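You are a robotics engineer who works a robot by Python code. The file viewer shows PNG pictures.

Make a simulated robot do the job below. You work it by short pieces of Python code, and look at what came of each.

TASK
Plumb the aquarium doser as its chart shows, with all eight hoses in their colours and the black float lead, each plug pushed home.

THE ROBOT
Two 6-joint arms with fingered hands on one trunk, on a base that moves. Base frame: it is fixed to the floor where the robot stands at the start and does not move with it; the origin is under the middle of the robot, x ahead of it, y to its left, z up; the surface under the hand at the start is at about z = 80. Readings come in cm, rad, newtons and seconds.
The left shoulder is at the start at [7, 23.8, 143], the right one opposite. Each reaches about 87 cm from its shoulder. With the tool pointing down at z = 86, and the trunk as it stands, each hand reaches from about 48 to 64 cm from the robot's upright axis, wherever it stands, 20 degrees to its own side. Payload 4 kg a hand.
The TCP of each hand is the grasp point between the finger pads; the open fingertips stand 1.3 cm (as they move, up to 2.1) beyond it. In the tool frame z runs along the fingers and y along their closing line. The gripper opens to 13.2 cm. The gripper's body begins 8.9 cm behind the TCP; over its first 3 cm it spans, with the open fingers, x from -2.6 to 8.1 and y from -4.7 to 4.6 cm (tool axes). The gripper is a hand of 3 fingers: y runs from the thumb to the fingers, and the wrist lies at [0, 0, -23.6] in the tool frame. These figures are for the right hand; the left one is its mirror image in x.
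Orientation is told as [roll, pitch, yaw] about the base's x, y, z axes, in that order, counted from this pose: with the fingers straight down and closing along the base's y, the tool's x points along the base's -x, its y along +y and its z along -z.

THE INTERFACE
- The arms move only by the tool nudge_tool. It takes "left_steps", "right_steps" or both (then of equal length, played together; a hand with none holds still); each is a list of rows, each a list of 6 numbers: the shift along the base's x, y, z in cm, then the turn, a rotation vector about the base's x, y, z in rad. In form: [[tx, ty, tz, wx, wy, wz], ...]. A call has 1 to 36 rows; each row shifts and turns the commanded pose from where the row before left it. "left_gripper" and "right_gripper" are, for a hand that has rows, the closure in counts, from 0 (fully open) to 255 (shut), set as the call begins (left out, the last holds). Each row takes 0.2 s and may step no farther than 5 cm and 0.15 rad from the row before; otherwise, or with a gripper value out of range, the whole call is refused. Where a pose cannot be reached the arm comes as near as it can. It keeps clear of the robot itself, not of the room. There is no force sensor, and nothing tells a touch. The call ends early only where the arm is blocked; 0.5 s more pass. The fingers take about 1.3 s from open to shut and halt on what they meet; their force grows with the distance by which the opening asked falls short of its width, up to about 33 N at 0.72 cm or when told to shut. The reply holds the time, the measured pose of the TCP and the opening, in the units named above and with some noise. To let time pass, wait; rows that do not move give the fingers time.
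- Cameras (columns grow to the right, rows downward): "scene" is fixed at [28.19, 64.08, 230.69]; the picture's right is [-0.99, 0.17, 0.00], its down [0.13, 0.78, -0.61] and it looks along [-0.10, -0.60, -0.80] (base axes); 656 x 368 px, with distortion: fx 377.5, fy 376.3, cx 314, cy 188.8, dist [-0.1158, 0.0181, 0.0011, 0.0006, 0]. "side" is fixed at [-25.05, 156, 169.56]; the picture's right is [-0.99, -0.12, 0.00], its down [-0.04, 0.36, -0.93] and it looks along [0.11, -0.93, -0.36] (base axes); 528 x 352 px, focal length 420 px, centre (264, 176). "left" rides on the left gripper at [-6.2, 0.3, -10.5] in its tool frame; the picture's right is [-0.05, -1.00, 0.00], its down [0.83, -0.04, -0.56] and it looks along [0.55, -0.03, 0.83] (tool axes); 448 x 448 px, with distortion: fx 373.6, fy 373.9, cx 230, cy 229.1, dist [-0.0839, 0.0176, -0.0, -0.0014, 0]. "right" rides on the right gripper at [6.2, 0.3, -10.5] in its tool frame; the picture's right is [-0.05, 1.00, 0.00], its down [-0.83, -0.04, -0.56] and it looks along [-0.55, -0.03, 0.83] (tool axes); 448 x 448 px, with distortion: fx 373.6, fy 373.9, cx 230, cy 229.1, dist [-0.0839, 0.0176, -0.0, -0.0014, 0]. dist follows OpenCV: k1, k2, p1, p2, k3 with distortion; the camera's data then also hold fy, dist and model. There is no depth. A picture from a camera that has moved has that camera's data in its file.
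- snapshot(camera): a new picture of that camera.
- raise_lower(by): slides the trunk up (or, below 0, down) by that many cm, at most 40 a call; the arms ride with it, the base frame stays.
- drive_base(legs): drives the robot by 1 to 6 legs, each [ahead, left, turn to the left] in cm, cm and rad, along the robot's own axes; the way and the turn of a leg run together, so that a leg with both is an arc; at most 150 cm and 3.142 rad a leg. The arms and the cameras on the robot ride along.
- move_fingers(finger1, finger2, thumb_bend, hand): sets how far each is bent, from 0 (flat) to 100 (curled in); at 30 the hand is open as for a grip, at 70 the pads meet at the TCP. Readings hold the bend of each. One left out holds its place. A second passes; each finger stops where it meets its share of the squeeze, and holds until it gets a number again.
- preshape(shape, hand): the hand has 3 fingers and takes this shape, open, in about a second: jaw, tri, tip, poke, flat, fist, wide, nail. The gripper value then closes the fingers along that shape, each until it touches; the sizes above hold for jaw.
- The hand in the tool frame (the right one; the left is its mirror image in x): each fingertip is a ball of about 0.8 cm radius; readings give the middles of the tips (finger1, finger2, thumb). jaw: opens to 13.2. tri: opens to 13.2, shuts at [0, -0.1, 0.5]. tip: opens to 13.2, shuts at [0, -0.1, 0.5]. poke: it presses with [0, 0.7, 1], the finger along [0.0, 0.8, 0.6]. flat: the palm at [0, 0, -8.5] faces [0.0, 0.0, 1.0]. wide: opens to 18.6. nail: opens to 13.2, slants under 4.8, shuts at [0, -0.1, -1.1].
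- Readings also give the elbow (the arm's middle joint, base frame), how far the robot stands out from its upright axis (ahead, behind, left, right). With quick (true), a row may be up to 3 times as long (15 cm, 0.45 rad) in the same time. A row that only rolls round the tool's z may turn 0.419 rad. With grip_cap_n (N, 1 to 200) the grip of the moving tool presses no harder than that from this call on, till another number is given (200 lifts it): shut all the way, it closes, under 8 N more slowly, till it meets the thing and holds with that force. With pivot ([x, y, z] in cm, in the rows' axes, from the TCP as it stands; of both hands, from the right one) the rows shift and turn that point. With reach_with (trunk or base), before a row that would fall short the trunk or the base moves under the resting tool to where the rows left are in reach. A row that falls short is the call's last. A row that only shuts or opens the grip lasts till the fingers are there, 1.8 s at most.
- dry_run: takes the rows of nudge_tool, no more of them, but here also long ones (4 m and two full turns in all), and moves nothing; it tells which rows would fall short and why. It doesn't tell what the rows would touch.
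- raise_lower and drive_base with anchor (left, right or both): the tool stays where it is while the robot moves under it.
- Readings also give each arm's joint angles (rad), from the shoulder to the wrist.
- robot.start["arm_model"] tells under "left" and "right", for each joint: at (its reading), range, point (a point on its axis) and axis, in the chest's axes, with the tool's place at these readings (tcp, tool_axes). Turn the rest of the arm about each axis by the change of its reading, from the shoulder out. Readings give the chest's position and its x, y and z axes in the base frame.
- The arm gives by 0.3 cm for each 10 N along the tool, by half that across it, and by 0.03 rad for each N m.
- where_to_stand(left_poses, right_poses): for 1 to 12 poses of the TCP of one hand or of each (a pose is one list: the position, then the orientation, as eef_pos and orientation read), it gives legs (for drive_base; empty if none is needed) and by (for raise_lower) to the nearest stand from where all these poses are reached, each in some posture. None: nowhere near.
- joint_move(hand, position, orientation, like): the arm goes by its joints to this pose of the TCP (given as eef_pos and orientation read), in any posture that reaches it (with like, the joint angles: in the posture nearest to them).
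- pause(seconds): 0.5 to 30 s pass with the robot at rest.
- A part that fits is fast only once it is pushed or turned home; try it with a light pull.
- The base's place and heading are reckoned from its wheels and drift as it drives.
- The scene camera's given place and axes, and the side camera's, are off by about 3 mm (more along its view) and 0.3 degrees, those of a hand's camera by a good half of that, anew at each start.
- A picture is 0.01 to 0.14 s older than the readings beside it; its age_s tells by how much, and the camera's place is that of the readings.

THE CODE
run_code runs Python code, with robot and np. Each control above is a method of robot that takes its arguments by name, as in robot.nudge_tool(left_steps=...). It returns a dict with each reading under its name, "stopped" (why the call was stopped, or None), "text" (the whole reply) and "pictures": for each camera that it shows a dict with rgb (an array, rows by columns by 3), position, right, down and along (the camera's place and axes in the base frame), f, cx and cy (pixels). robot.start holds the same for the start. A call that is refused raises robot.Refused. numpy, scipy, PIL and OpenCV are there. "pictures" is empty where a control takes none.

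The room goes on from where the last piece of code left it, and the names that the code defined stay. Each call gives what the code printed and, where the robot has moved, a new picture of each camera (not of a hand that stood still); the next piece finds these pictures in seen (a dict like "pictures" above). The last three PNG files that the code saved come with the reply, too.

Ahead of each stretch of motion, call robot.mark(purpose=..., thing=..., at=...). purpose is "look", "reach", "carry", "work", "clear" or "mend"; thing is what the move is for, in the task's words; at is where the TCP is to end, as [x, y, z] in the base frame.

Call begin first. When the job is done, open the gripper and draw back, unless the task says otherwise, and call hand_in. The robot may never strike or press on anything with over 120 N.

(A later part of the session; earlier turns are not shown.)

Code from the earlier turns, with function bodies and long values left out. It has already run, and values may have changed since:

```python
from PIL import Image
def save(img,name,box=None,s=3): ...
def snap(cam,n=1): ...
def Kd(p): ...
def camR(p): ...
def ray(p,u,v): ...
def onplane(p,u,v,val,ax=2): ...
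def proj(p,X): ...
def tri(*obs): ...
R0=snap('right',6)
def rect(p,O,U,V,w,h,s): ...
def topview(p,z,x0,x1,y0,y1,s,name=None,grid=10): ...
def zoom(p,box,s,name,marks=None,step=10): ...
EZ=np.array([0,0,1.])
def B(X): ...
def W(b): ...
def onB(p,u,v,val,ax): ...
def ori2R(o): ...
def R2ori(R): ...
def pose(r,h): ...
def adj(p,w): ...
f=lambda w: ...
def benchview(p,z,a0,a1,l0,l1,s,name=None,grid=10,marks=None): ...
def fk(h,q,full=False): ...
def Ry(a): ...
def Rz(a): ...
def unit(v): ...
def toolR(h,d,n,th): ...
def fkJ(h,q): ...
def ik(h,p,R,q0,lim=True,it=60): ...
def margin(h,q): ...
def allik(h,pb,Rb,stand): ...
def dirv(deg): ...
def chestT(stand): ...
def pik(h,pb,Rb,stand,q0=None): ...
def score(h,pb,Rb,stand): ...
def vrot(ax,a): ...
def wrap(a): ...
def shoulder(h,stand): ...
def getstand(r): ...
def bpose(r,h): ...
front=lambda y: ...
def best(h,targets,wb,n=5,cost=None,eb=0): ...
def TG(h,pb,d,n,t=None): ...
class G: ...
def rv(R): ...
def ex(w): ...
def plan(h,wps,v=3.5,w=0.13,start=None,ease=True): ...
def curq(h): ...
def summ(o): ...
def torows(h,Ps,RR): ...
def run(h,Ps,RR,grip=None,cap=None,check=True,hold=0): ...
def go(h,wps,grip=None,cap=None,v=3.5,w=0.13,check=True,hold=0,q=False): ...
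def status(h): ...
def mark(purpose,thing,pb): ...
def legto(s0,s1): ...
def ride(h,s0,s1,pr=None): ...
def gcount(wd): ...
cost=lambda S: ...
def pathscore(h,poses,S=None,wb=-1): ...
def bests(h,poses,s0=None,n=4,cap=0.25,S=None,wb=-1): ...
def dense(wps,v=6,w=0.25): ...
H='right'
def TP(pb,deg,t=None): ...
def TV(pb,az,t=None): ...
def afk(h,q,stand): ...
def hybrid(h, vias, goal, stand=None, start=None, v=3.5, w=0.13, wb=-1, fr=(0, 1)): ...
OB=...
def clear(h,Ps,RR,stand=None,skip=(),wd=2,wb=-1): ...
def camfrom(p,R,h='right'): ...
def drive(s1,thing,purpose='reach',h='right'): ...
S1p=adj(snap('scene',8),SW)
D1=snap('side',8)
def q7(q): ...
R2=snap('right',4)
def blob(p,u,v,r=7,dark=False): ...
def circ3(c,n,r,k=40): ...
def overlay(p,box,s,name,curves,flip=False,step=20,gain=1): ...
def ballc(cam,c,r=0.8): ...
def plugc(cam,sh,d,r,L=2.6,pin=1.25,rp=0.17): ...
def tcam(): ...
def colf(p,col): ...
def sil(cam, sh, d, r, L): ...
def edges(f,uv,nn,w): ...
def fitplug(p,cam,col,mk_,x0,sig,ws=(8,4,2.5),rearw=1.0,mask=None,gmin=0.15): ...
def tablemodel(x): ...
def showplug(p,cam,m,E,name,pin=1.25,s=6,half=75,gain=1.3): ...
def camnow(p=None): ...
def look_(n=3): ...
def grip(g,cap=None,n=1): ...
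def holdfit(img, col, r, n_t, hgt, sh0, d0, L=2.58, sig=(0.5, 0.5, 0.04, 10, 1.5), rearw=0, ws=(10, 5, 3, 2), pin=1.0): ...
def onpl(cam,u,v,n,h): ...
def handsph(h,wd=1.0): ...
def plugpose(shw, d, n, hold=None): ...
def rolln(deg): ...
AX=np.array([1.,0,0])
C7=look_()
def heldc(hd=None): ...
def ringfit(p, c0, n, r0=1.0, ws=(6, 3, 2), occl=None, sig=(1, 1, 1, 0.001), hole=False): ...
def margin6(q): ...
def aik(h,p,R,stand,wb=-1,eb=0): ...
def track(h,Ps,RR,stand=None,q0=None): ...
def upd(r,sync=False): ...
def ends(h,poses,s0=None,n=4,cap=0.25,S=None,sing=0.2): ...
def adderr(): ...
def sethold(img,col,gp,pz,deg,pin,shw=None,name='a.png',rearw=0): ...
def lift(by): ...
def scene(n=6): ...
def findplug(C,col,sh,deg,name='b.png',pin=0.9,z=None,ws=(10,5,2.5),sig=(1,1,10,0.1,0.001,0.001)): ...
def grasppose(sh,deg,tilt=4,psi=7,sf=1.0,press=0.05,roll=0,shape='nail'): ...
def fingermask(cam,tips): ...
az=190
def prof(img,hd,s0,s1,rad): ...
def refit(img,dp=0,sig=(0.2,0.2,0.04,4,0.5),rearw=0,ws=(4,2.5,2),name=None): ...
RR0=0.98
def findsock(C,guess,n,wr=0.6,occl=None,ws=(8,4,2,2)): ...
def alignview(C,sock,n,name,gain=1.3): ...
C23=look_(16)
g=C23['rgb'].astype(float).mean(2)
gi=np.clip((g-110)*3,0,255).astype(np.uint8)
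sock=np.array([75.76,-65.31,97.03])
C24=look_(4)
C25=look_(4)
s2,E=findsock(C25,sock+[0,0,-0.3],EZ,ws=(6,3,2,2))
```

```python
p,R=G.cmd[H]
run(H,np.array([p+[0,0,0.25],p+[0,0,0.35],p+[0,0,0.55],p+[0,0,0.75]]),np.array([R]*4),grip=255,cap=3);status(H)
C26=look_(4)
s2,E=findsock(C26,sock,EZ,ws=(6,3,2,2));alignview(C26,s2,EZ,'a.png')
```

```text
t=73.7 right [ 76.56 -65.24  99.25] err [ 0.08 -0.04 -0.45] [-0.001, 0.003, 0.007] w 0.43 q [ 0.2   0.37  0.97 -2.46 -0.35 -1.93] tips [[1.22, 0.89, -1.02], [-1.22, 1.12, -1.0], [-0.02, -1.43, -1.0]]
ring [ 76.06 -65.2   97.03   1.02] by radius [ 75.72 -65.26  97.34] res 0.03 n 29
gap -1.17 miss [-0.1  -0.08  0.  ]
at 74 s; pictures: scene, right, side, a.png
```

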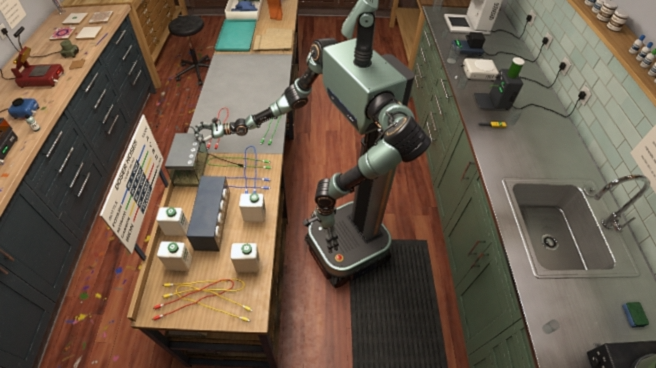

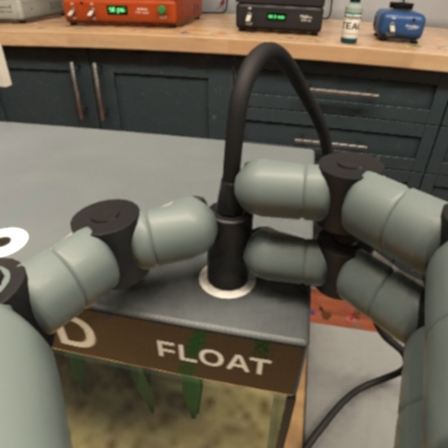

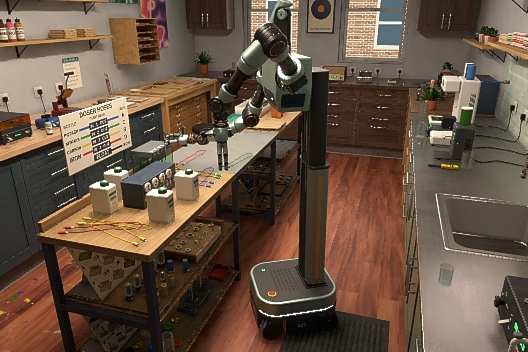

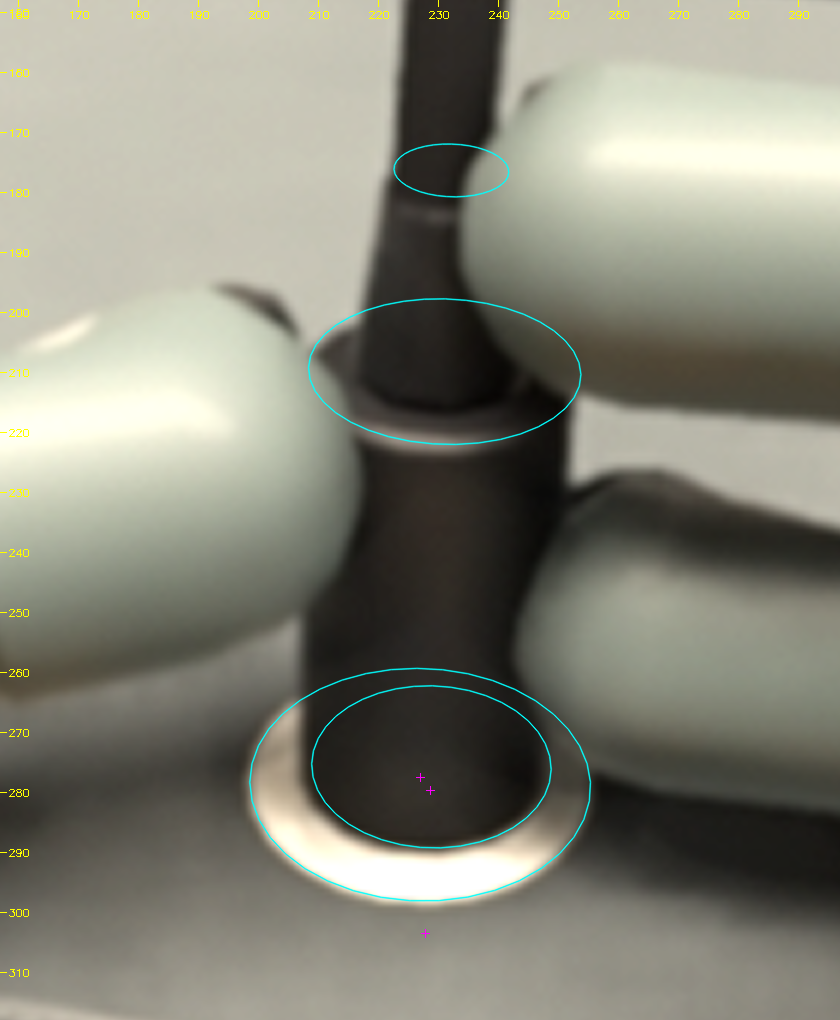

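```python
p,R=G.cmd[H];mark('clear','black float lead plug in tank FLOAT',p-R[:,2]*7+[0,0,4])
run(H,np.array([p,p,p-R[:,2]*0.6,p-R[:,2]*2.2,p-R[:,2]*4.5+[0,0,0.8],p-R[:,2]*6+[0,0,2]]),np.array([R]*6),grip=gcount(2.8),cap=200);status(H);adderr()
C27=look_(4);zoom(C27,(140,130,320,330),5,'a.png',step=10)
for uv in((294.5,425),(310,385),(345,373)): print('head edge',onB(C7,*uv,57.25,0))
print(onB(C7,297,310,58.2,0))
for uv in((353.5,36),(399,60),(433,81)): print('R2 head',onB(R2,*uv,57.65-0.95,0))
print(onB(R2,377.5,7,57.65,0),onB(R2,275,44.5,57.8,0))
```

```text
t=76.4 right [ 70.87 -66.3  101.69] err [ 0.3  -0.08 -0.16] [-0.001, 0.001, 0.006] w 2.62 q [-0.05  0.41  1.35 -1.94 -0.33 -2.4 ] tips [[1.15, 2.19, -1.11], [-1.19, 2.21, -1.08], [-0.01, -2.32, -1.26]]
head edge [ 57.25 -37.62  90.51]
head edge [ 57.25 -36.86  89.11]
head edge [ 57.25 -35.36  88.57]
[ 58.2  -36.51  85.37]
R2 head [ 56.7  -35.69  90.78]
R2 head [ 56.7  -29.19  90.81]
R2 head [ 56.7  -23.13  91.14]
[ 57.65 -30.01  85.13] [ 57.8  -43.3   93.54]
at 76 s; pictures: scene, right, side, a.png
```

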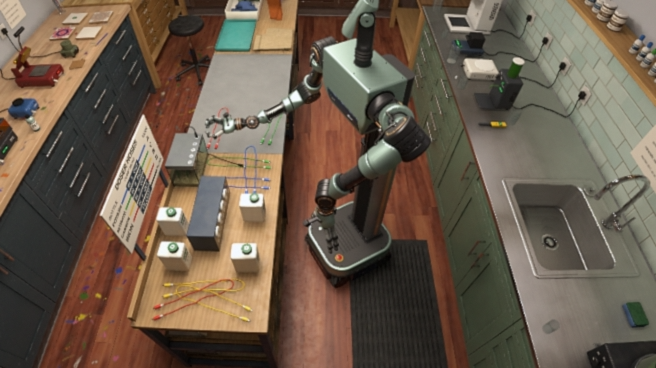

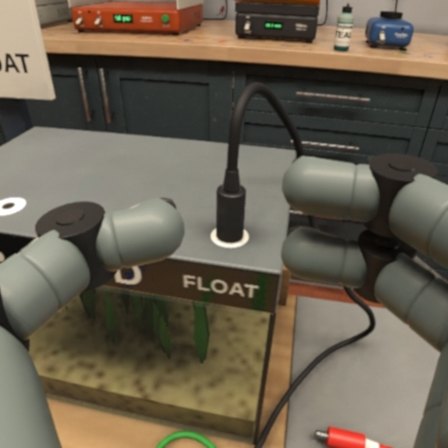

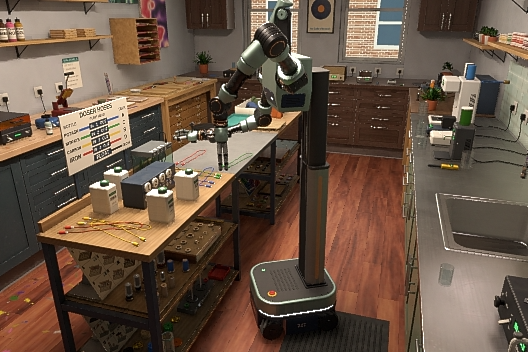

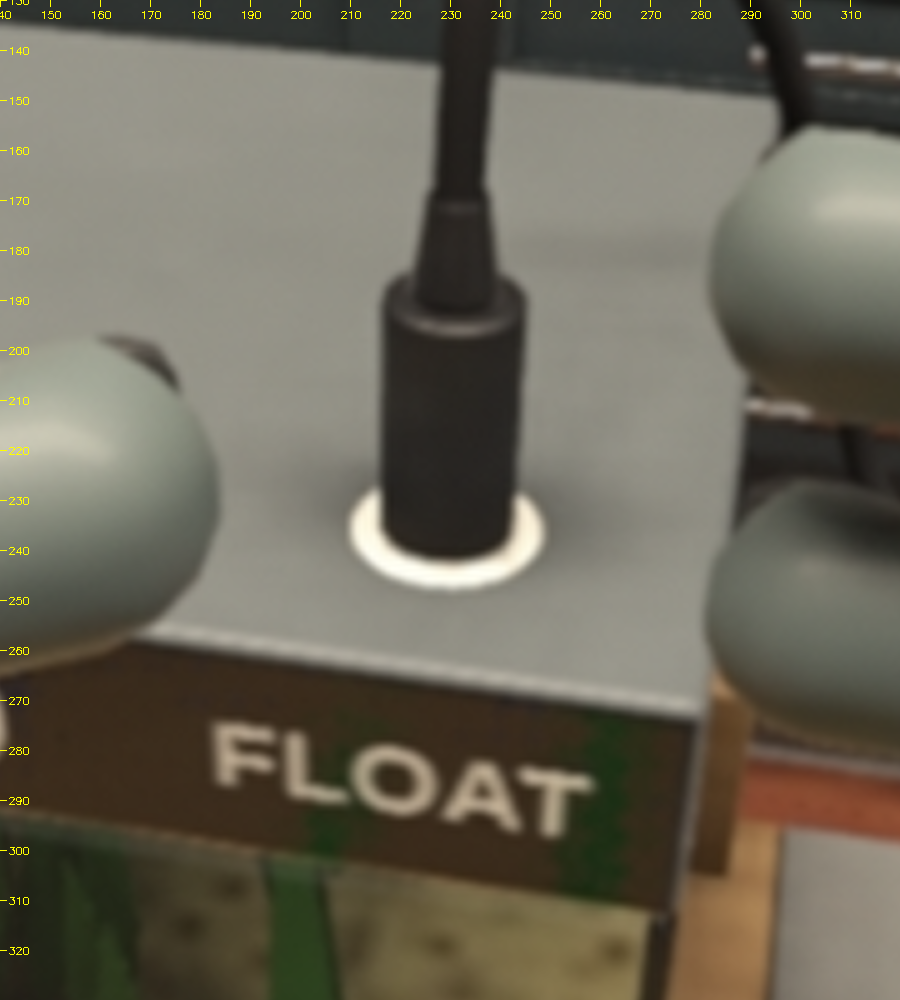

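```python
def gapfit(C,col,guess,n,occl=None,ws=(5,3,2)):
    # ring first (near half only), then the plug's shoulder along the port's axis
    n=np.array(n,float);ax=2 if abs(n[2])>0.5 else 0;sig=[1,1,1,0.2];sig[ax]=0.001
    c=proj(C,W(guess));up=proj(C,W(np.array(guess)+n))-c;up/=np.linalg.norm(up)
    oc=lambda uv:(((uv-uv.mean(0))@up)<0.15*np.ptp(uv@up))*(1 if occl is None else occl(uv))
    x,E,e=ringfit(C,np.array(guess,float),n,RR0,sig=sig,ws=ws,occl=oc)
    k=x[3]/RR0;lat=unit(np.cross(n,x[:3]-B(C['position'])))
    mk_=lambda y:(W(x[:3]+n*y[0]+lat*y[1]),W(unit(-n+lat*y[3])),y[2]*k,2.64*k)
    y,E2,e2=fitplug(C,C,col,mk_,[0.05,0,0.678,0],[0.3,0.1,0.03,0.03],ws=(3,2,2),rearw=0,mask=occl)
    print('ring',x,'gap %.3f lat %.3f r %.3f rms %.2f'%(y[0]/k,y[1],y[2],e2));return x,y
fm=lambda tips:fingermask(tcam(),tips)
gapfit(C25,'black',[75.71,-65.35,96.73],EZ,fm([[1.26,0.82,-1.23],[-1.16,0.92,-1.12],[0.03,-1.16,-1.19]]))
gapfit(C26,'black',[75.72,-65.26,97.34],EZ,fm([[1.22,0.89,-1.02],[-1.22,1.12,-1.0],[-0.02,-1.43,-1.0]]))
gapfit(C27,'black',onB(C27,229.5,235.5,97,2),EZ)
```

```text
ring [ 75.71 -65.35  96.73   0.98] gap 0.018 lat 0.002 r 0.678 rms 0.18
ring [ 75.73 -65.25  97.34   0.98] gap 0.077 lat -0.009 r 0.670 rms 0.25
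ring [ 75.61 -65.41  97.     0.98] gap 0.097 lat -0.002 r 0.660 rms 0.12
at 76 s; pictures: none, as the robot has not moved
```

```python
for z in(93.5,94.2): print(z,[onB(R0,*uv,z,2) for uv in((303,80),(387,90),(330,13))],onB(R0,282,45,80,2))
print([onB(S1p,*uv,94.2,2) for uv in((239,206),(262,206),(240.5,193.3),(230.5,258),(255.5,258),(231,243))])
OB.update({'doser':([58.2,-43.2,80],[70.2,-10.8,94]),'heads':([57.25,-37.4,88.4],[58.3,-11.6,93.4]),
 'FR':([39.3,-33.8,80],[49.6,-26.2,94.2]),'FL':([39.8,-8,80],[50.3,-0.4,94.2]),'BL':([70.6,-8,80],[81,-0.6,94.2]),'BR':([74.3,-25,80],[85,-17.6,94.2]),
 'cFR':([41.0,-32,93],[45.2,-27.8,96.7]),'cFL':([41.6,-6.3,93],[45.8,-2.1,96.7]),'cBL':([72.4,-6.4,93],[76.6,-2.2,96.7]),'cBR':([76,-23.4,93],[80.2,-19.2,96.7]),'rail':([88,-47,80],[91,22,84.5])})
def handsph(h,wd=0.6):
    L=[];yf=wd/2+0.75;yt=wd/2+0.95
    F=[(yf,-1.08,0.8),(yf+1.1,-1.5,0.8),(yf+2.2,-1.9,0.95),(yf+3.0,-3.1,0.9),(4.8+wd*0.25,-4.4,1.1),(3.9+wd*.12,-6.5,1.0),(3.0,-8.6,1.1)]
    T=[(yt,-1.2,0.8),(yt+1.15,-1.5,0.8),(yt+2.3,-1.8,0.95),(yt+3.2,-3.1,0.9),(5.2+wd*0.25,-4.4,1.1),(4.4+wd*.12,-6.5,1.0),(3.4,-8.6,1.1)]
    for y,z,r in F: L+=[(1.2,y,z,r),(-1.2,y,z,r)]
    for y,z,r in T: L+=[(0,-y,z,r)]
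    for z,r in((-11.2,2.5),(-12.8,2.7)):
        for y in(-2.1,0,2.1):L.append((0,y,z,r))
    L+=[(7.0,0.3,-11.5,1.6),(0,0,-16,3.8),(0,0,-19.5,4.2),(0,0,-23.6,5.3),(-3.4,0,-13.5,1.4)]
    return np.array(L)
def nomhold(tilt=7,psi=6,col='red'):
    R=toolR(H,dirv(psi),EZ,np.radians(tilt));d=R.T@AX;n=R.T@EZ
    return dict(sh=np.array([0,0,-1.08])+d*2.2-n*0.33,d=d,n=n,r=0.678,pin=0.9,col=col,L=2.64)
PORT={'in1':-12.5,'out1':-15.75,'in2':-19.4,'out2':-22.65,'in3':-26.3,'out3':-29.55,'in4':-33.2,'out4':-36.45,'float':-40.83}
def port(k): return np.array([58.2,PORT[k],85.35])
hd=nomhold()
for k,rl in(('in4',-14),('in4',-20),('out4',-14),('float',-6),('out3',37),('out3',42),('out3',-35),('in3',20),('out2',14)):
    a=plugpose(port(k),AX,rolln(rl),hd);b=plugpose(port(k)-AX*1.6,AX,rolln(rl),hd)
    print(k,rl,clear(H,[a[0],b[0]],[a[1],b[1]],stand=[0,-25,140,0.6],wd=0.6))
g1=grasppose([82.3,16.2,80.675],24,tilt=7,psi=6);ins=plugpose(port('in4'),AX,rolln(-16),hd)
print(ends(H,[g1,(g1[0]+[0,0,6],g1[1])],s0=[0,10,135,0.6],n=6))
print(ends(H,[ins,(ins[0]+[-1,0,15],ins[1])],s0=[0,0,130,0.6],n=6))
```

```text
93.5 [array([ 49.29, -31.93,  93.5 ]), array([ 49.07, -25.22,  93.5 ]), array([ 44.5 , -31.05,  93.5 ])] [ 48.69 -32.14  80.  ]
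94.2 [array([ 49.16, -32.08,  94.2 ]), array([ 48.94, -25.53,  94.2 ]), array([ 44.48, -31.22,  94.2 ])] [ 48.69 -32.14  80.  ]
[array([ 49.27, -24.91,  94.2 ]), array([ 39.12, -25.05,  94.2 ]), array([ 49.48, -31.85,  94.2 ]), array([49.56,  0.42, 94.2 ]), array([39.49,  0.22, 94.2 ]), array([50.28, -6.41, 94.2 ])]
in4 -14 {'heads': (0.0, 0, 7), 'doser': (0.5, 0, 1), 'FR': (0.8, 1, 27), 'cFR': (2.5, 1, 27)}
in4 -20 {'heads': (-0.1, 0, 5), 'doser': (0.5, 0, 1), 'FR': (1.1, 1, 12), 'cFR': (3.5, 1, 27)}
out4 -14 {'heads': (0.0, 0, 7), 'doser': (0.5, 0, 1), 'FR': (1.4, 1, 10)}
float -6 {'heads': (0.0, 0, 7), 'doser': (0.5, 0, 1), 'FR': (2.5, 1, 8)}
out3 37 {'heads': (0.2, 0, 18), 'doser': (0.5, 0, 31), 'FR': (0.6, 1, 27), 'cFR': (2.3, 1, 27), 'table': (3.5, 1, 4)}
out3 42 {'doser': (-0.2, 0, 31), 'heads': (0.2, 0, 22), 'FR': (1.3, 1, 27), 'cFR': (2.9, 1, 27), 'table': (3.2, 1, 4)}
out3 -35 {'heads': (-0.2, 0, 5), 'FR': (0.2, 1, 27), 'doser': (0.5, 0, 1), 'cFR': (2.1, 1, 27), 'table': (3.4, 1, 16)}
in3 20 {'heads': (0.2, 0, 18), 'doser': (0.5, 0, 1), 'FR': (1.3, 1, 27), 'cFR': (2.9, 1, 27)}
out2 14 {'heads': (0.2, 0, 9), 'doser': (0.5, 0, 1), 'FR': (3.2, 1, 21)}
[([2.0, 9.0, 134.0, 1.0], 0.25), ([2.0, 12.0, 134.0, 1.0], 0.29), ([2.0, 15.0, 134.0, 1.0], 0.31), ([2.0, 18.0, 125.0, 0.6], 0.28), ([0.0, 12.0, 131.0, 1.0], 0.26), ([2.0, 9.0, 131.0, 1.0], 0.37)]
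[([-2.0, 0.0, 131.0, 0.2], 0.34), ([0.0, -3.0, 131.0, 0.2], 0.32), ([-2.0, 0.0, 128.0, 0.2], 0.29), ([-2.0, -3.0, 131.0, 0.2], 0.37), ([-4.0, 0.0, 131.0, 0.2], 0.35), ([-8.0, 0.0, 131.0, 0.3], 0.3)]
at 76 s; pictures: none, as the robot has not moved
```

```python
OB.update({'FR':([39.2,-32.9,80],[49.5,-25.6,94.2]),'cFR':([41.0,-31.4,93],[45.2,-27.2,96.7]),'FL':([39.5,-7.3,80],[50.2,0,94.2]),'cFL':([41.4,-5.8,93],[45.6,-1.6,96.7]),
  'pF':([74,-70,97],[82,-64,107])})
def arcstands(s0,s1,n=12):
    x,y,t=legto(s0,s1);out=[]
    for u in np.linspace(0,1,n+1):
        tt=t*u;V=np.eye(2) if abs(tt)<1e-6 else np.array([[np.sin(tt),np.cos(tt)-1],[1-np.cos(tt),np.sin(tt)]])/tt
        d=Rz(s0[3])[:2,:2]@V@np.array([x,y])*u;out.append(np.array([s0[0]+d[0],s0[1]+d[1],s0[2],s0[3]+tt]))
    return out
def rideclear(s0,s1,pr,wd=2):
    res={};fm_=0
    for i,s in enumerate(arcstands(s0,s1)):
        p,R=ride(H,s0,s,pr);fm_=max(fm_,s[0]+front(s[3]))
        for k,v in clear(H,[p],[R],s,wd=wd).items():
            if k not in res or v[0]<res[k][0]: res[k]=(v[0],i,v[2])
    lp=ride('left',getstand(G.r),s1,G.cmd['left'])[0]
    return res,'base front %.1f'%fm_,'left hand',lp
s0=getstand(G.r)
for s1 in([0,12,131,1.0],[0,18,128,0.8],[0,21,125,0.6]):
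    s1=np.array(s1,float);print(s1,aik(H,*g1,s1)[:2])
    hov=(g1[0]+[-1,-0.5,19],g1[1]);sA=s1.copy();sA[2]=s0[2];pr=ride(H,sA,s0,hov);print(pr[0],aik(H,*pr,s0)[:2],rideclear(s0,s1,pr))
    for rl in(-16,):
        for l0 in(-24,-18,-12,-6):
            sb=s1.copy();sb[1]=l0;print('   ins',l0,aik(H,*ins,sb)[:2],aik(H,ins[0]+[-1,0,14],ins[1],sb)[1])
```

```text
[  0.  12. 131.   1.] (array([ 0.29,  0.85,  0.9 ,  0.83, -1.26, -1.59]), np.float64(0.2624675799019881))
[ 64.64 -88.2   99.09] (array([ 0.1 ,  1.05,  1.2 ,  1.03, -1.35, -1.41]), np.float64(0.562927356628023)) ({'pF': (-0.6, 3, 18), 'tank': (2.2, 4, 0), 'cBR': (2.5, 8, 0), 'cBL': (3.1, 10, 0)}, 'base front 30.3', 'left hand', array([ -7.34,  66.42, 100.65]))
   ins -24 (array([-1.3 ,  1.57,  2.05, -0.14, -0.43,  1.05]), np.float64(-1.0)) -1.0
   ins -18 (array([-1.51,  1.57,  1.96, -0.69, -0.43,  1.55]), np.float64(-1.0)) -1.0
   ins -12 (array([-1.72,  1.57,  1.85, -1.18, -0.52,  2.02]), np.float64(-1.0)) -1.0
   ins -6 (array([-1.92,  1.57,  1.7 , -1.5 , -0.68,  2.36]), np.float64(-1.0)) -1.0
[  0.   18.  128.    0.8] (array([ 0.5 ,  0.7 ,  0.91,  0.63, -1.4 , -1.71]), np.float64(0.26705780526575384))
[ 68.52 -79.13  99.09] (array([ 0.4 ,  0.79,  1.12,  0.73, -1.5 , -1.61]), np.float64(0.48013042093113134)) ({'pF': (-0.4, 2, 18), 'tank': (2.2, 4, 0), 'cBR': (2.5, 7, 0), 'cBL': (2.9, 9, 0)}, 'base front 29.2', 'left hand', array([ 3.62, 72.8 , 97.65]))
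   ins -24 (array([-0.88,  1.57,  2.11,  0.76, -0.55,  0.09]), np.float64(-1.0)) -1.0
   ins -18 (array([-1.02,  1.57,  2.06,  0.58, -0.44,  0.22]), np.float64(-1.0)) -1.0
   ins -12 (array([-1.19,  1.57,  1.97,  0.23, -0.29,  0.52]), np.float64(-1.0)) -1.0
   ins -6 (array([-1.38,  1.57,  1.84, -0.67, -0.2 ,  1.38]), np.float64(-1.0)) -1.0
[  0.   21.  125.    0.6] (array([ 0.76,  0.48,  0.78,  0.38, -1.46, -1.83]), np.float64(0.1401675602423721))
[ 71.99 -66.72  99.09] (array([ 0.68,  0.51,  0.94,  0.42, -1.54, -1.79]), np.float64(0.29660874510405033)) ({'pF': (-1.1, 1, 18), 'tank': (2.3, 3, 0), 'cBR': (2.7, 7, 0), 'cBL': (2.5, 9, 0)}, 'base front 28.5', 'left hand', array([14.44, 73.99, 94.65]))
   ins -24 (array([-0.59,  1.57,  2.11,  1.2 , -0.75, -0.41]), np.float64(-1.0)) -1.0
   ins -18 (array([-0.65,  1.57,  2.08,  1.17, -0.68, -0.42]), np.float64(-1.0)) -1.0
   ins -12 (array([-0.73,  1.57,  2.02,  1.18, -0.59, -0.47]), np.float64(-1.0)) -1.0
   ins -6 (array([-0.83,  1.57,  1.92,  1.24, -0.47, -0.59]), np.float64(-1.0)) -1.0
at 76 s; pictures: none, as the robot has not moved
```

```python
g=np.meshgrid(np.arange(-14,9,2.),np.arange(-90,46,3.),np.arange(119,150,3.),np.arange(0.1,1.01,0.1),indexing='ij')
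ST=np.stack([x.ravel() for x in g],-1);ST=ST[ST[:,0]+front(ST[:,3])<30.6]
def feas(poses,sing=0.2):
    M=np.full(len(ST),9.)
    for p,R in poses:
        q,m,el,wr=aik(H,p,R,ST,-1);M=np.minimum(M,np.minimum(np.minimum(m,np.abs(q[:,4])-sing),1.3-q[:,1]))
    return M
def scost(A,Bb):
    A=np.atleast_2d(A);d=np.hypot(A[:,None,0]-Bb[None,:,0],A[:,None,1]-Bb[None,:,1]);dy=np.abs(A[:,None,3]-Bb[None,:,3]);dh=np.abs(A[:,None,2]-Bb[None,:,2])
    return (np.hypot(d,dy*45)+15*((d>2.2)|(dy>0.055))+(dh+10)*(dh>1.6)).astype(np.float32)
def chain(groups,s0=None,mm=0.15,keep=1500):
    s0=getstand(G.r) if s0 is None else np.array(s0,float);prev=s0[None];cost=np.zeros(1);hist=[];rs=np.random.RandomState(0)
    for poses in groups:
        M=feas(poses);i=np.where(M>mm)[0]
        if len(i)==0: print('no stand, best',M.max());i=np.argsort(-M)[:5]
        S=ST[i];c=cost[:,None]+scost(prev,S)+40*np.clip(0.3-M[i],0,1)[None];bi=c.argmin(0);cost=c.min(0)
        k=np.argsort(cost)[:keep*3]
        hist.append((S[k],bi[k],M[i][k]));prev=S[k];cost=cost[k]
    j=cost.argmin();out=[]
    for S,bi,M in hist[::-1]: out.append((S[j].round(2).tolist(),round(float(M[j]),2)));j=bi[j]
    return out[::-1],float(cost.min())
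def gG(g_,up=5): return [g_,(g_[0]+[0,0,up],g_[1])]
def gD(k,rl,hd=None,up=12): a=plugpose(port(k),AX,rolln(rl),hd or nomhold());return [a,(a[0]+[-1.5,0,0],a[1]),(a[0]+[-1.5,0,up],a[1])]
def gV(c,az,hd=None,up=5): a=plugpose(c,-EZ,dirv(az),hd or nomhold());return [a,(a[0]+[0,0,up],a[1])]
CAP={'IRON':np.array([43.1,-29.3,96.7]),'CARBON':np.array([43.5,-3.7,96.7]),'POTASH':np.array([74.5,-4.3,96.7]),'NITRATE':np.array([78.1,-21.3,96.7])}
g2=grasppose([76,17,80.675],30,tilt=7,psi=6)
for az in(200,230,260):
    print(az,chain([gG(g1),gD('in4',-16),gG(g2),gV(CAP['IRON'],az)]))
```

```text
200 ([([2.0, 12.0, 122.0, 0.6], 0.24), ([-6.0, 9.0, 122.0, 0.2], 0.16), ([2.0, 15.0, 122.0, 0.3], 0.23), ([0.0, 15.0, 149.0, 0.3], 0.16)], 227.2902791288211)
230 ([([2.0, -3.0, 125.0, 1.0], 0.3), ([-10.0, -3.0, 125.0, 0.3], 0.29), ([2.0, 6.0, 125.0, 0.5], 0.25), ([-12.0, -15.0, 125.0, 0.1], 0.29)], 228.1521467135082)
260 ([([2.0, 15.0, 125.0, 0.6], 0.22), ([-2.0, 18.0, 125.0, 0.1], 0.24), ([4.0, 21.0, 125.0, 0.2], 0.26), ([-10.0, 12.0, 125.0, 0.1], 0.21)], 215.76851372231175)
at 76 s; pictures: none, as the robot has not moved
```

```python
def leftok(S):
    s0=getstand(G.r);p=G.cmd['left'][0];rel=Rz(-s0[3])@(p-[s0[0],s0[1],s0[2]])
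    a=S[:,0]+rel[0]*np.cos(S[:,3])-rel[1]*np.sin(S[:,3]);l=S[:,1]+rel[0]*np.sin(S[:,3])+rel[1]*np.cos(S[:,3]);z=S[:,2]+rel[2]
    return (a<24)|(l>34)|((l>12)&(z>92))|(z>112)
ST=ST[leftok(ST)];print(len(ST))
def drive(s1,thing,purpose='reach'):
    s0=getstand(G.r);s1=np.array(s1,float);leg=legto(s0,s1)
    if purpose: mark(purpose,thing,ride(H,s0,np.r_[s1[:2],s0[2],s1[3]])[0])
    r=robot.drive_base(legs=[leg]);G.off=np.zeros(3);upd(r,True);G.errs=[np.zeros(3)];print('stand',getstand(r),'t',r['t'],'hand',G.cmd[H][0]);return r
s0=getstand(G.r);s1=np.array([2,13,125,0.7]);print(aik(H,*g1,s1)[:2])
hov=(g1[0]+[-9,-2,25],g1[1]);sA=s1.copy();sA[2]=s0[2];pr=ride(H,sA,s0,hov);print(pr[0],aik(H,*pr,s0)[:2],rideclear(s0,s1,pr))
Ps,RR=hybrid(H,[],pr);print(summ(track(H,Ps,RR)),clear(H,Ps,RR,wd=2.6))
```

```text
41658
(array([ 0.65,  0.48,  0.97,  0.4 , -1.53, -1.66]), np.float64(0.33130393948330206))
[ 61.7  -66.09 105.09] (array([ 0.32,  0.66,  1.64,  0.65, -1.81, -1.36]), np.float64(0.19339421239264154)) ({}, 'base front 30.7', 'left hand', array([11.08, 67.16, 94.65]))
rows 27 minmargin 0.19@26 maxstep 0.15 endq [ 0.32  0.66  1.64  0.65 -1.81 -1.36] elbowz 111 {'pF': (3.5, 0, 0)}
at 76 s; pictures: none, as the robot has not moved
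```

```python
mark('reach','red hose for IN 4',g1[0])
run(H,Ps,RR,grip=gcount(2.2));status(H)
drive(s1,'red hose for IN 4',None)
lift(-18);adderr()
C=look_();zoom(C,(0,0,448,448),2.2,'a.png',step=20)
S_=scene();benchview(S_,80.5,30,95,-50,30,14,'b.png')
```

```text
t=82.7 right [ 61.96 -66.04 105.04] err [ 0.27  0.05 -0.05] [-0.004, -0.001, 0.003] w 2.21 q [ 0.38  0.59  1.59  0.56 -1.84 -1.4 ] tips [[1.26, 1.91, -1.05], [-1.17, 1.94, -1.12], [-0.02, -1.94, -1.22]]
stand [ -0.    12.89 142.88   0.69] t 87.0 hand [ 69.67  13.07 104.96]
STOPPED the arm was blocked; the commanded pose is now the measured one ['stopped: the arm was blocked; the commanded pose is now the measured one']
t=89.8 right [69.64 12.74 88.  ] err [ 0.  0. 18.] [0.0, 0.0, 0.0] w 2.21 q [ 0.37  0.59  1.58  0.56 -1.82 -1.4 ] tips [[1.26, 1.91, -1.05], [-1.17, 1.94, -1.12], [-0.02, -1.94, -1.22]]
[ -0.    12.88 126.51   0.69]
at 90 s; pictures: scene, right, left, side, a.png, b.png
```

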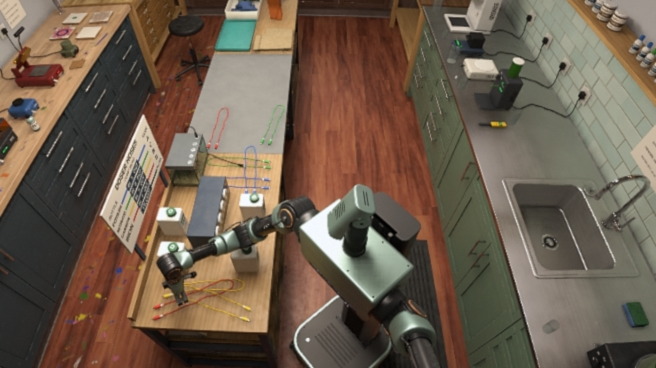

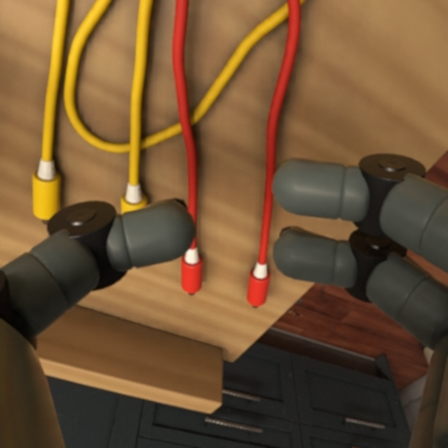

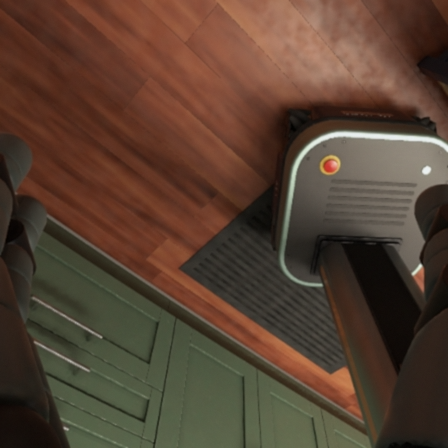

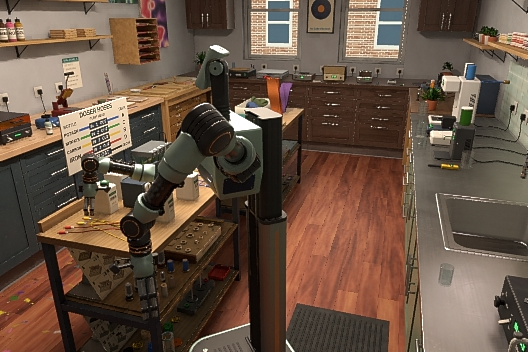

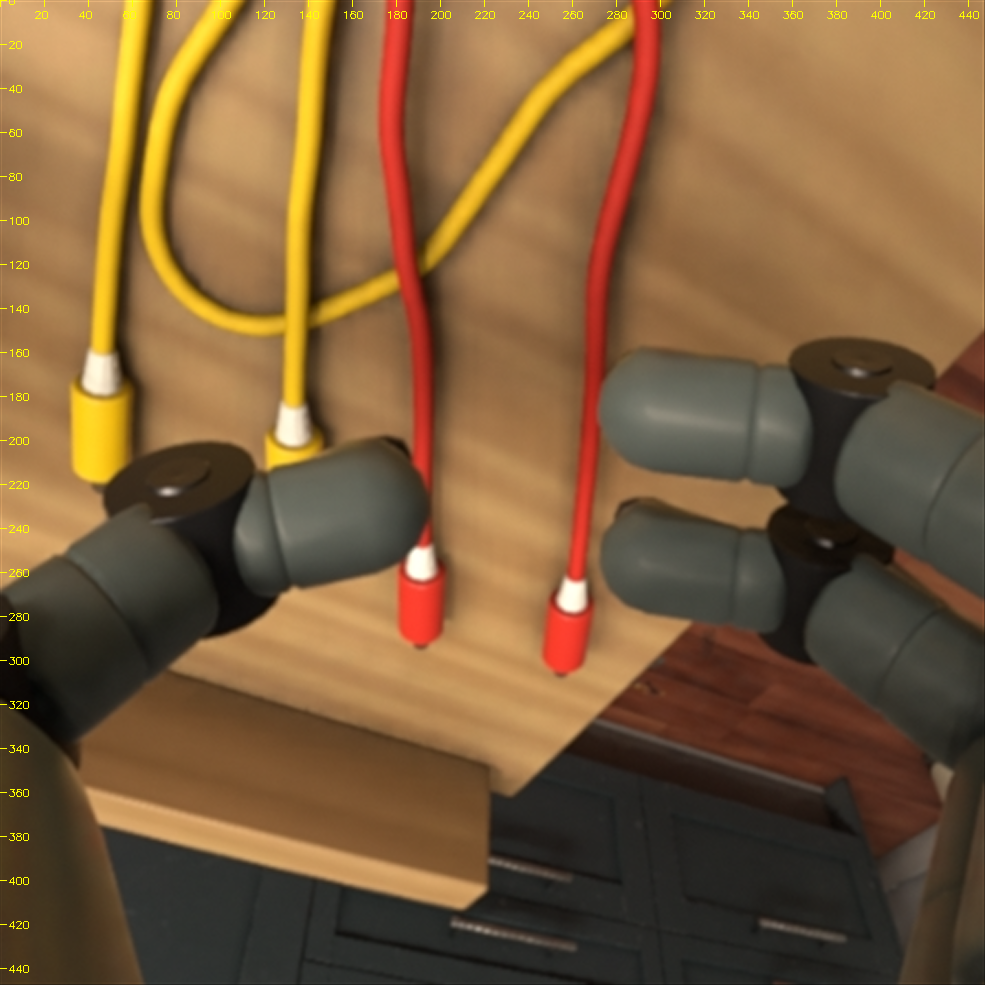

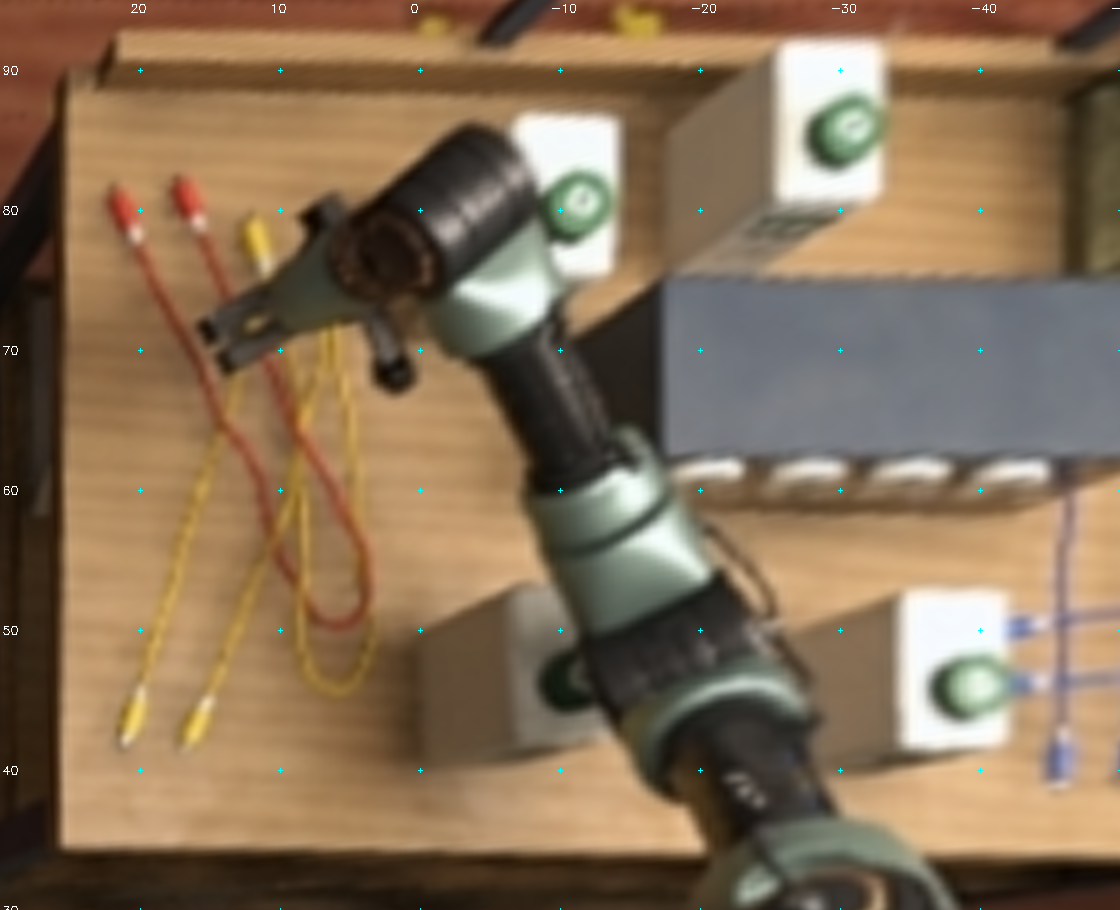

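```python
print(G.r['text'])
G.off=np.zeros(3);G.errs=[np.zeros(3)];upd(dict(G.r,text='',stopped=None),True)
def lift(by,anchor=None):
    kw=dict(by=by)
    if anchor: kw['anchor']=anchor
    r=robot.raise_lower(**kw)
    for h in('left','right'):
        if h!=anchor: G.cmd[h]=(G.cmd[h][0]+[0,0,by],G.cmd[h][1])
    upd(r);status(H);print(getstand(r))
print('elbow reading',B(G.r['right_elbow']),'model',aik(H,*G.cmd[H],getstand(G.r))[2],clear(H,[G.cmd[H][0]],[G.cmd[H][1]]))
D_=snap('side',8)
a=zoom(D_,(110,140,200,230),8,None);b=zoom(D1,(110,140,200,230),8,None);Image.fromarray(np.hstack([a,b])).save('a.png')
a=zoom(S_,(215,215,285,285),10,None);b=zoom(S1p,(215,215,285,285),10,None);Image.fromarray(np.hstack([a,b])).save('b.png')
```

```text
t: 89.8
left_eef_pos: [21.14, 64.13, 95.58]
left_orientation: [0.006, -0.017, 0.509]
left_gripper_width: 13.2
left_shape: jaw
left_bend: [30.0, 30.0, 30.0]
left_fingertips: [[-1.22, 7.41, 0.44], [1.13, 7.43, 0.42], [0.01, -7.46, 0.45]]
left_joint angles: [-0.616, 2.389, 0.0, 2.112, -1.236, 0.618, -0.925]
left_elbow: [-0.52, 63.77, 144.14]
right_eef_pos: [70.8, 0.21, 88.0]
right_orientation: [-0.006, -0.124, 0.342]
right_gripper_width: 2.21
right_shape: nail
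right_bend: [69.0, 69.0, 53.0]
right_fingertips: [[1.26, 1.91, -1.05], [-1.17, 1.94, -1.12], [-0.02, -1.94, -1.22]]
right_joint angles: [0.372, 0.592, 0.0, 1.578, 0.557, -1.819, -1.403]
right_elbow: [39.93, -14.0, 102.52]
trunk travel left (down, up): [-71.0, 23.0]
robot x, y, heading: [2.28, 12.68, 0.515]
stands out: [56.4, 26.4, 52.4, 51.8]
chest position: [3.7, 12.28, 126.58]
chest axes: [[0.8692, 0.4944, -0.0097], [-0.4943, 0.8692, 0.0072], [0.012, -0.0014, 0.9999]]
stopped: the arm was blocked; the commanded pose is now the measured one
elbow reading [ 41.78  -6.71 102.52] model [ 42.89  -7.27 102.96] {'cFL': (-0.1, 0, 36), 'FL': (2.3, 0, 36)}
at 90 s; pictures: a.png, b.png
```

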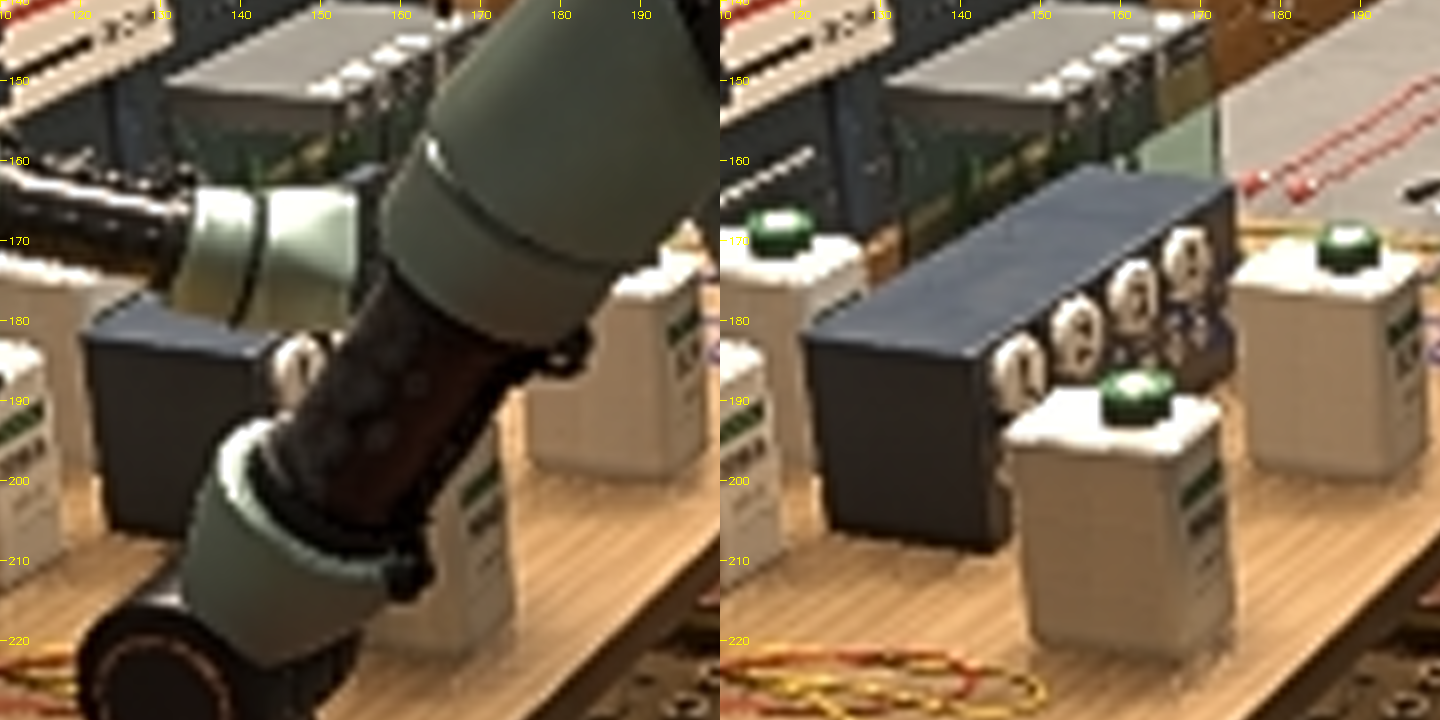

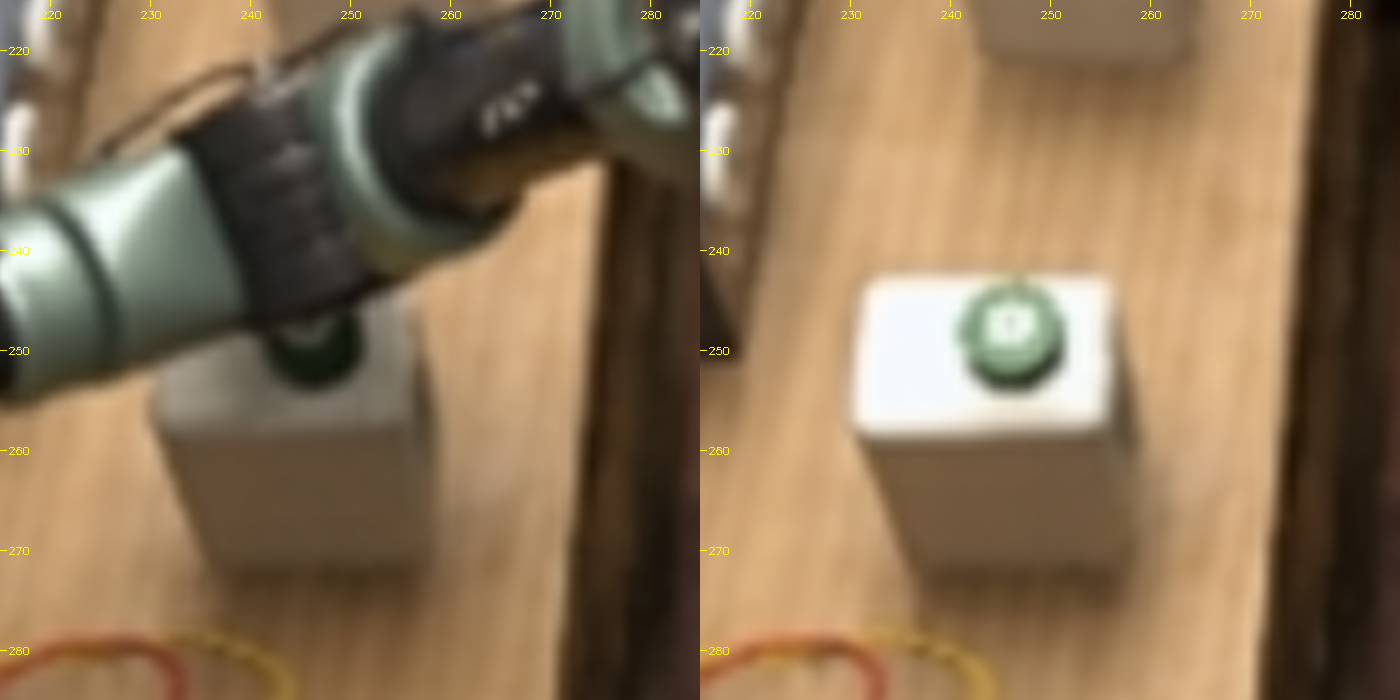

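```python
def armclear(el,wr,S,skip=()):
    sh_=shoulder(H,S)[0];D=np.full(el.shape[:-1],99.)
    for c,r in [(wr+(el-wr)*u,r) for u,r in((0,5.3),(.2,4.5),(.4,4.5),(.6,5.2),(.8,5.8),(1,6.8))]+[(el+(sh_-el)*0.25,6)]:
        for k,(lo,hi) in OB.items():
            if k in skip: continue
            D=np.minimum(D,np.linalg.norm(np.maximum(np.maximum(lo-c,c-hi),0),axis=-1)-r)
    return D
def feas(poses,sing=0.2):
    M=np.full(len(ST),9.);i=np.arange(len(ST))
    for p,R in poses:
        q,m,el,wr=aik(H,p,R,ST[i],-1);m=np.minimum(np.minimum(m,np.abs(q[:,4])-sing),1.3-q[:,1])
        k=m>0;cl=np.zeros(len(i));cl[k]=armclear(el[k],wr[k],ST[i][k]);m=np.minimum(m,(cl-1.5)*0.1)
        M[i]=np.minimum(M[i],m);i=i[M[i]>0]
    return M
C=look_();c=onB(C,191,286,80.675,2);xr=findplug(C,'red',c,22,name='a.png');c=onB(C,256.5,299,80.675,2);xr2=findplug(C,'red',c,25,name='b.png')
g1=grasppose([xr[0],xr[1],80.675],xr[2],tilt=7,psi=6,sf=1.05)
for dh in(0,1.5,2.5,3.5):
    s=getstand(G.r);s[2]+=dh;Ps,RR=plan(H,[(g1[0]+[0,0,4],g1[1]),g1],start=(G.cmd[H][0]+[0,0,dh],G.cmd[H][1]))
    q,m,el,wr=aik(H,Ps,RR,s);print(dh,m.min(),q[-1],armclear(el,wr,s))
```

```text
plug [81.93 15.8  22.01  0.68  2.64 80.67] rms 0.33 38
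plug [81.15 20.51 23.95  0.68  2.64 80.67] rms 0.28 38
0 0.12560363869261015 [ 0.74  0.46  0.77  0.35 -1.43 -1.69] [-0.12  1.2   3.18  4.47  4.55  4.77]
1.5 0.06071644588805236 [ 0.76  0.45  0.7   0.34 -1.37 -1.71] [1.34 2.55 4.4  5.78 6.06 6.45]
2.5 0.010209826861334093 [ 0.77  0.44  0.65  0.34 -1.34 -1.72] [2.29 3.42 5.23 6.69 7.16 7.69]
3.5 -0.048531419472340076 [ 0.79  0.43  0.59  0.33 -1.29 -1.73] [3.24 4.3  6.06 7.63 8.33 9.07]
at 90 s; pictures: a.png, b.png
```

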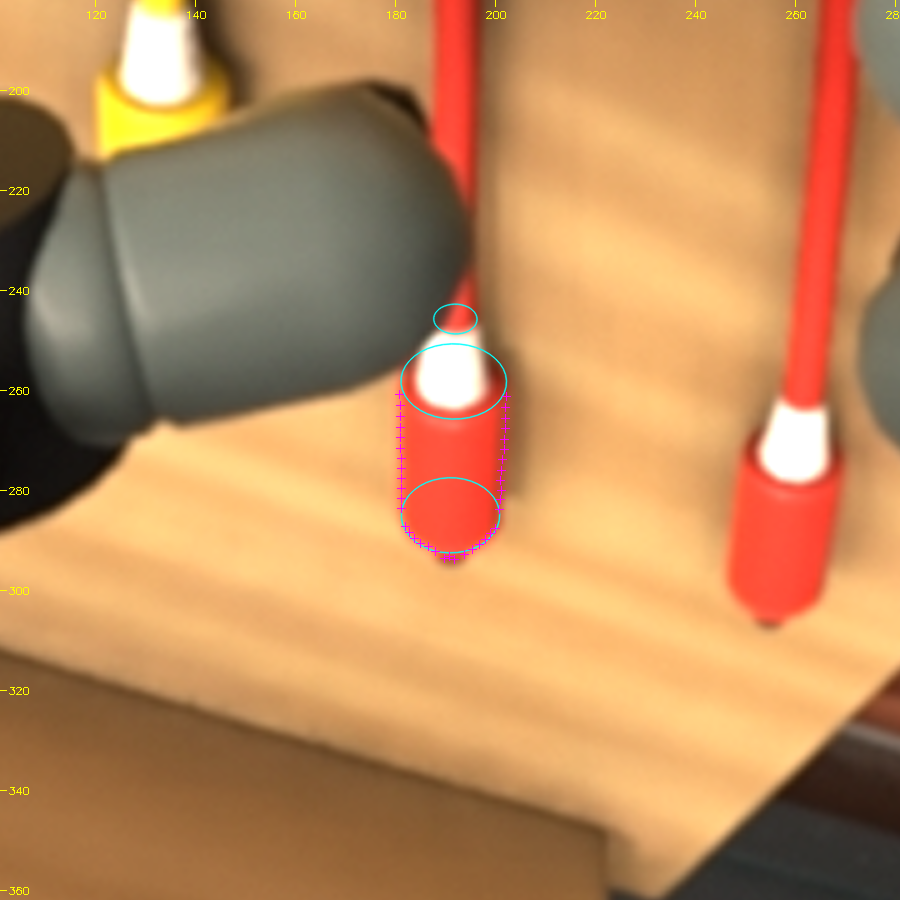

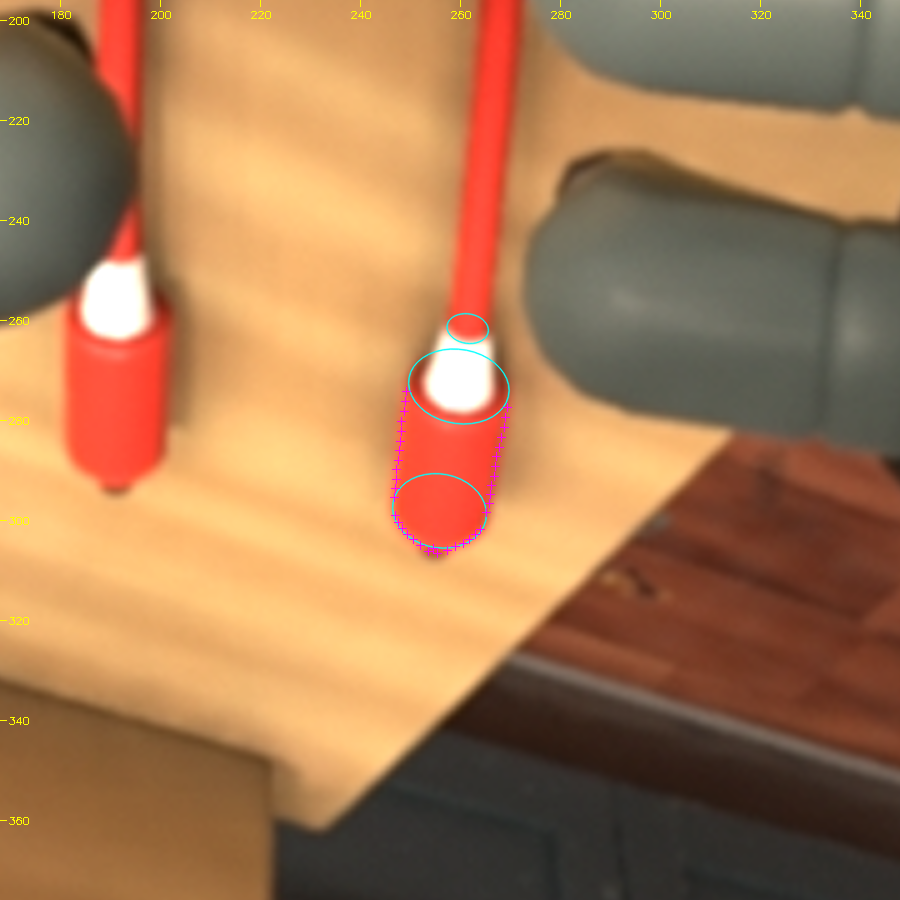

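```python
print(aik(H,*G.cmd[H],getstand(G.r))[0],curq(H))
Ps,RR=plan(H,[(g1[0]+[0,0,3],g1[1]),g1]);print(robot.dry_run(right_steps=torows(H,Ps,RR))['text'][:400])
mark('reach','red hose for IN 4',g1[0])
go(H,[(G.cmd[H][0]+[5,1.5,0.3],g1[1]),(g1[0]+[0,0,3],g1[1])],v=3);adderr()
C=look_();xr=findplug(C,'red',xr,xr[2],name='a.png')
```

```text
[ 0.33  0.64  1.61  0.62 -1.8  -1.38] [ 0.37  0.59  1.58  0.56 -1.82 -1.4 ]
every row is in reach
right fingertips at the last pose, as now bent (base frame): [[79.6, 2.1, 80.9], [81.9, 2.9, 81.2], [82.0, -1.2, 81.1]]
t=91.5 right [80.16 15.   82.94] err [ 0.1  -0.01 -0.02] [-0.005, 0.002, 0.001] w 2.21 q [ 0.78  0.45  0.81  0.33 -1.51 -1.67] tips [[1.26, 1.91, -1.05], [-1.17, 1.94, -1.12], [-0.02, -1.94, -1.22]]
plug [81.8  15.86 23.62  0.67  2.64 80.67] rms 0.39 38
at 92 s; pictures: scene, right, side, a.png
```

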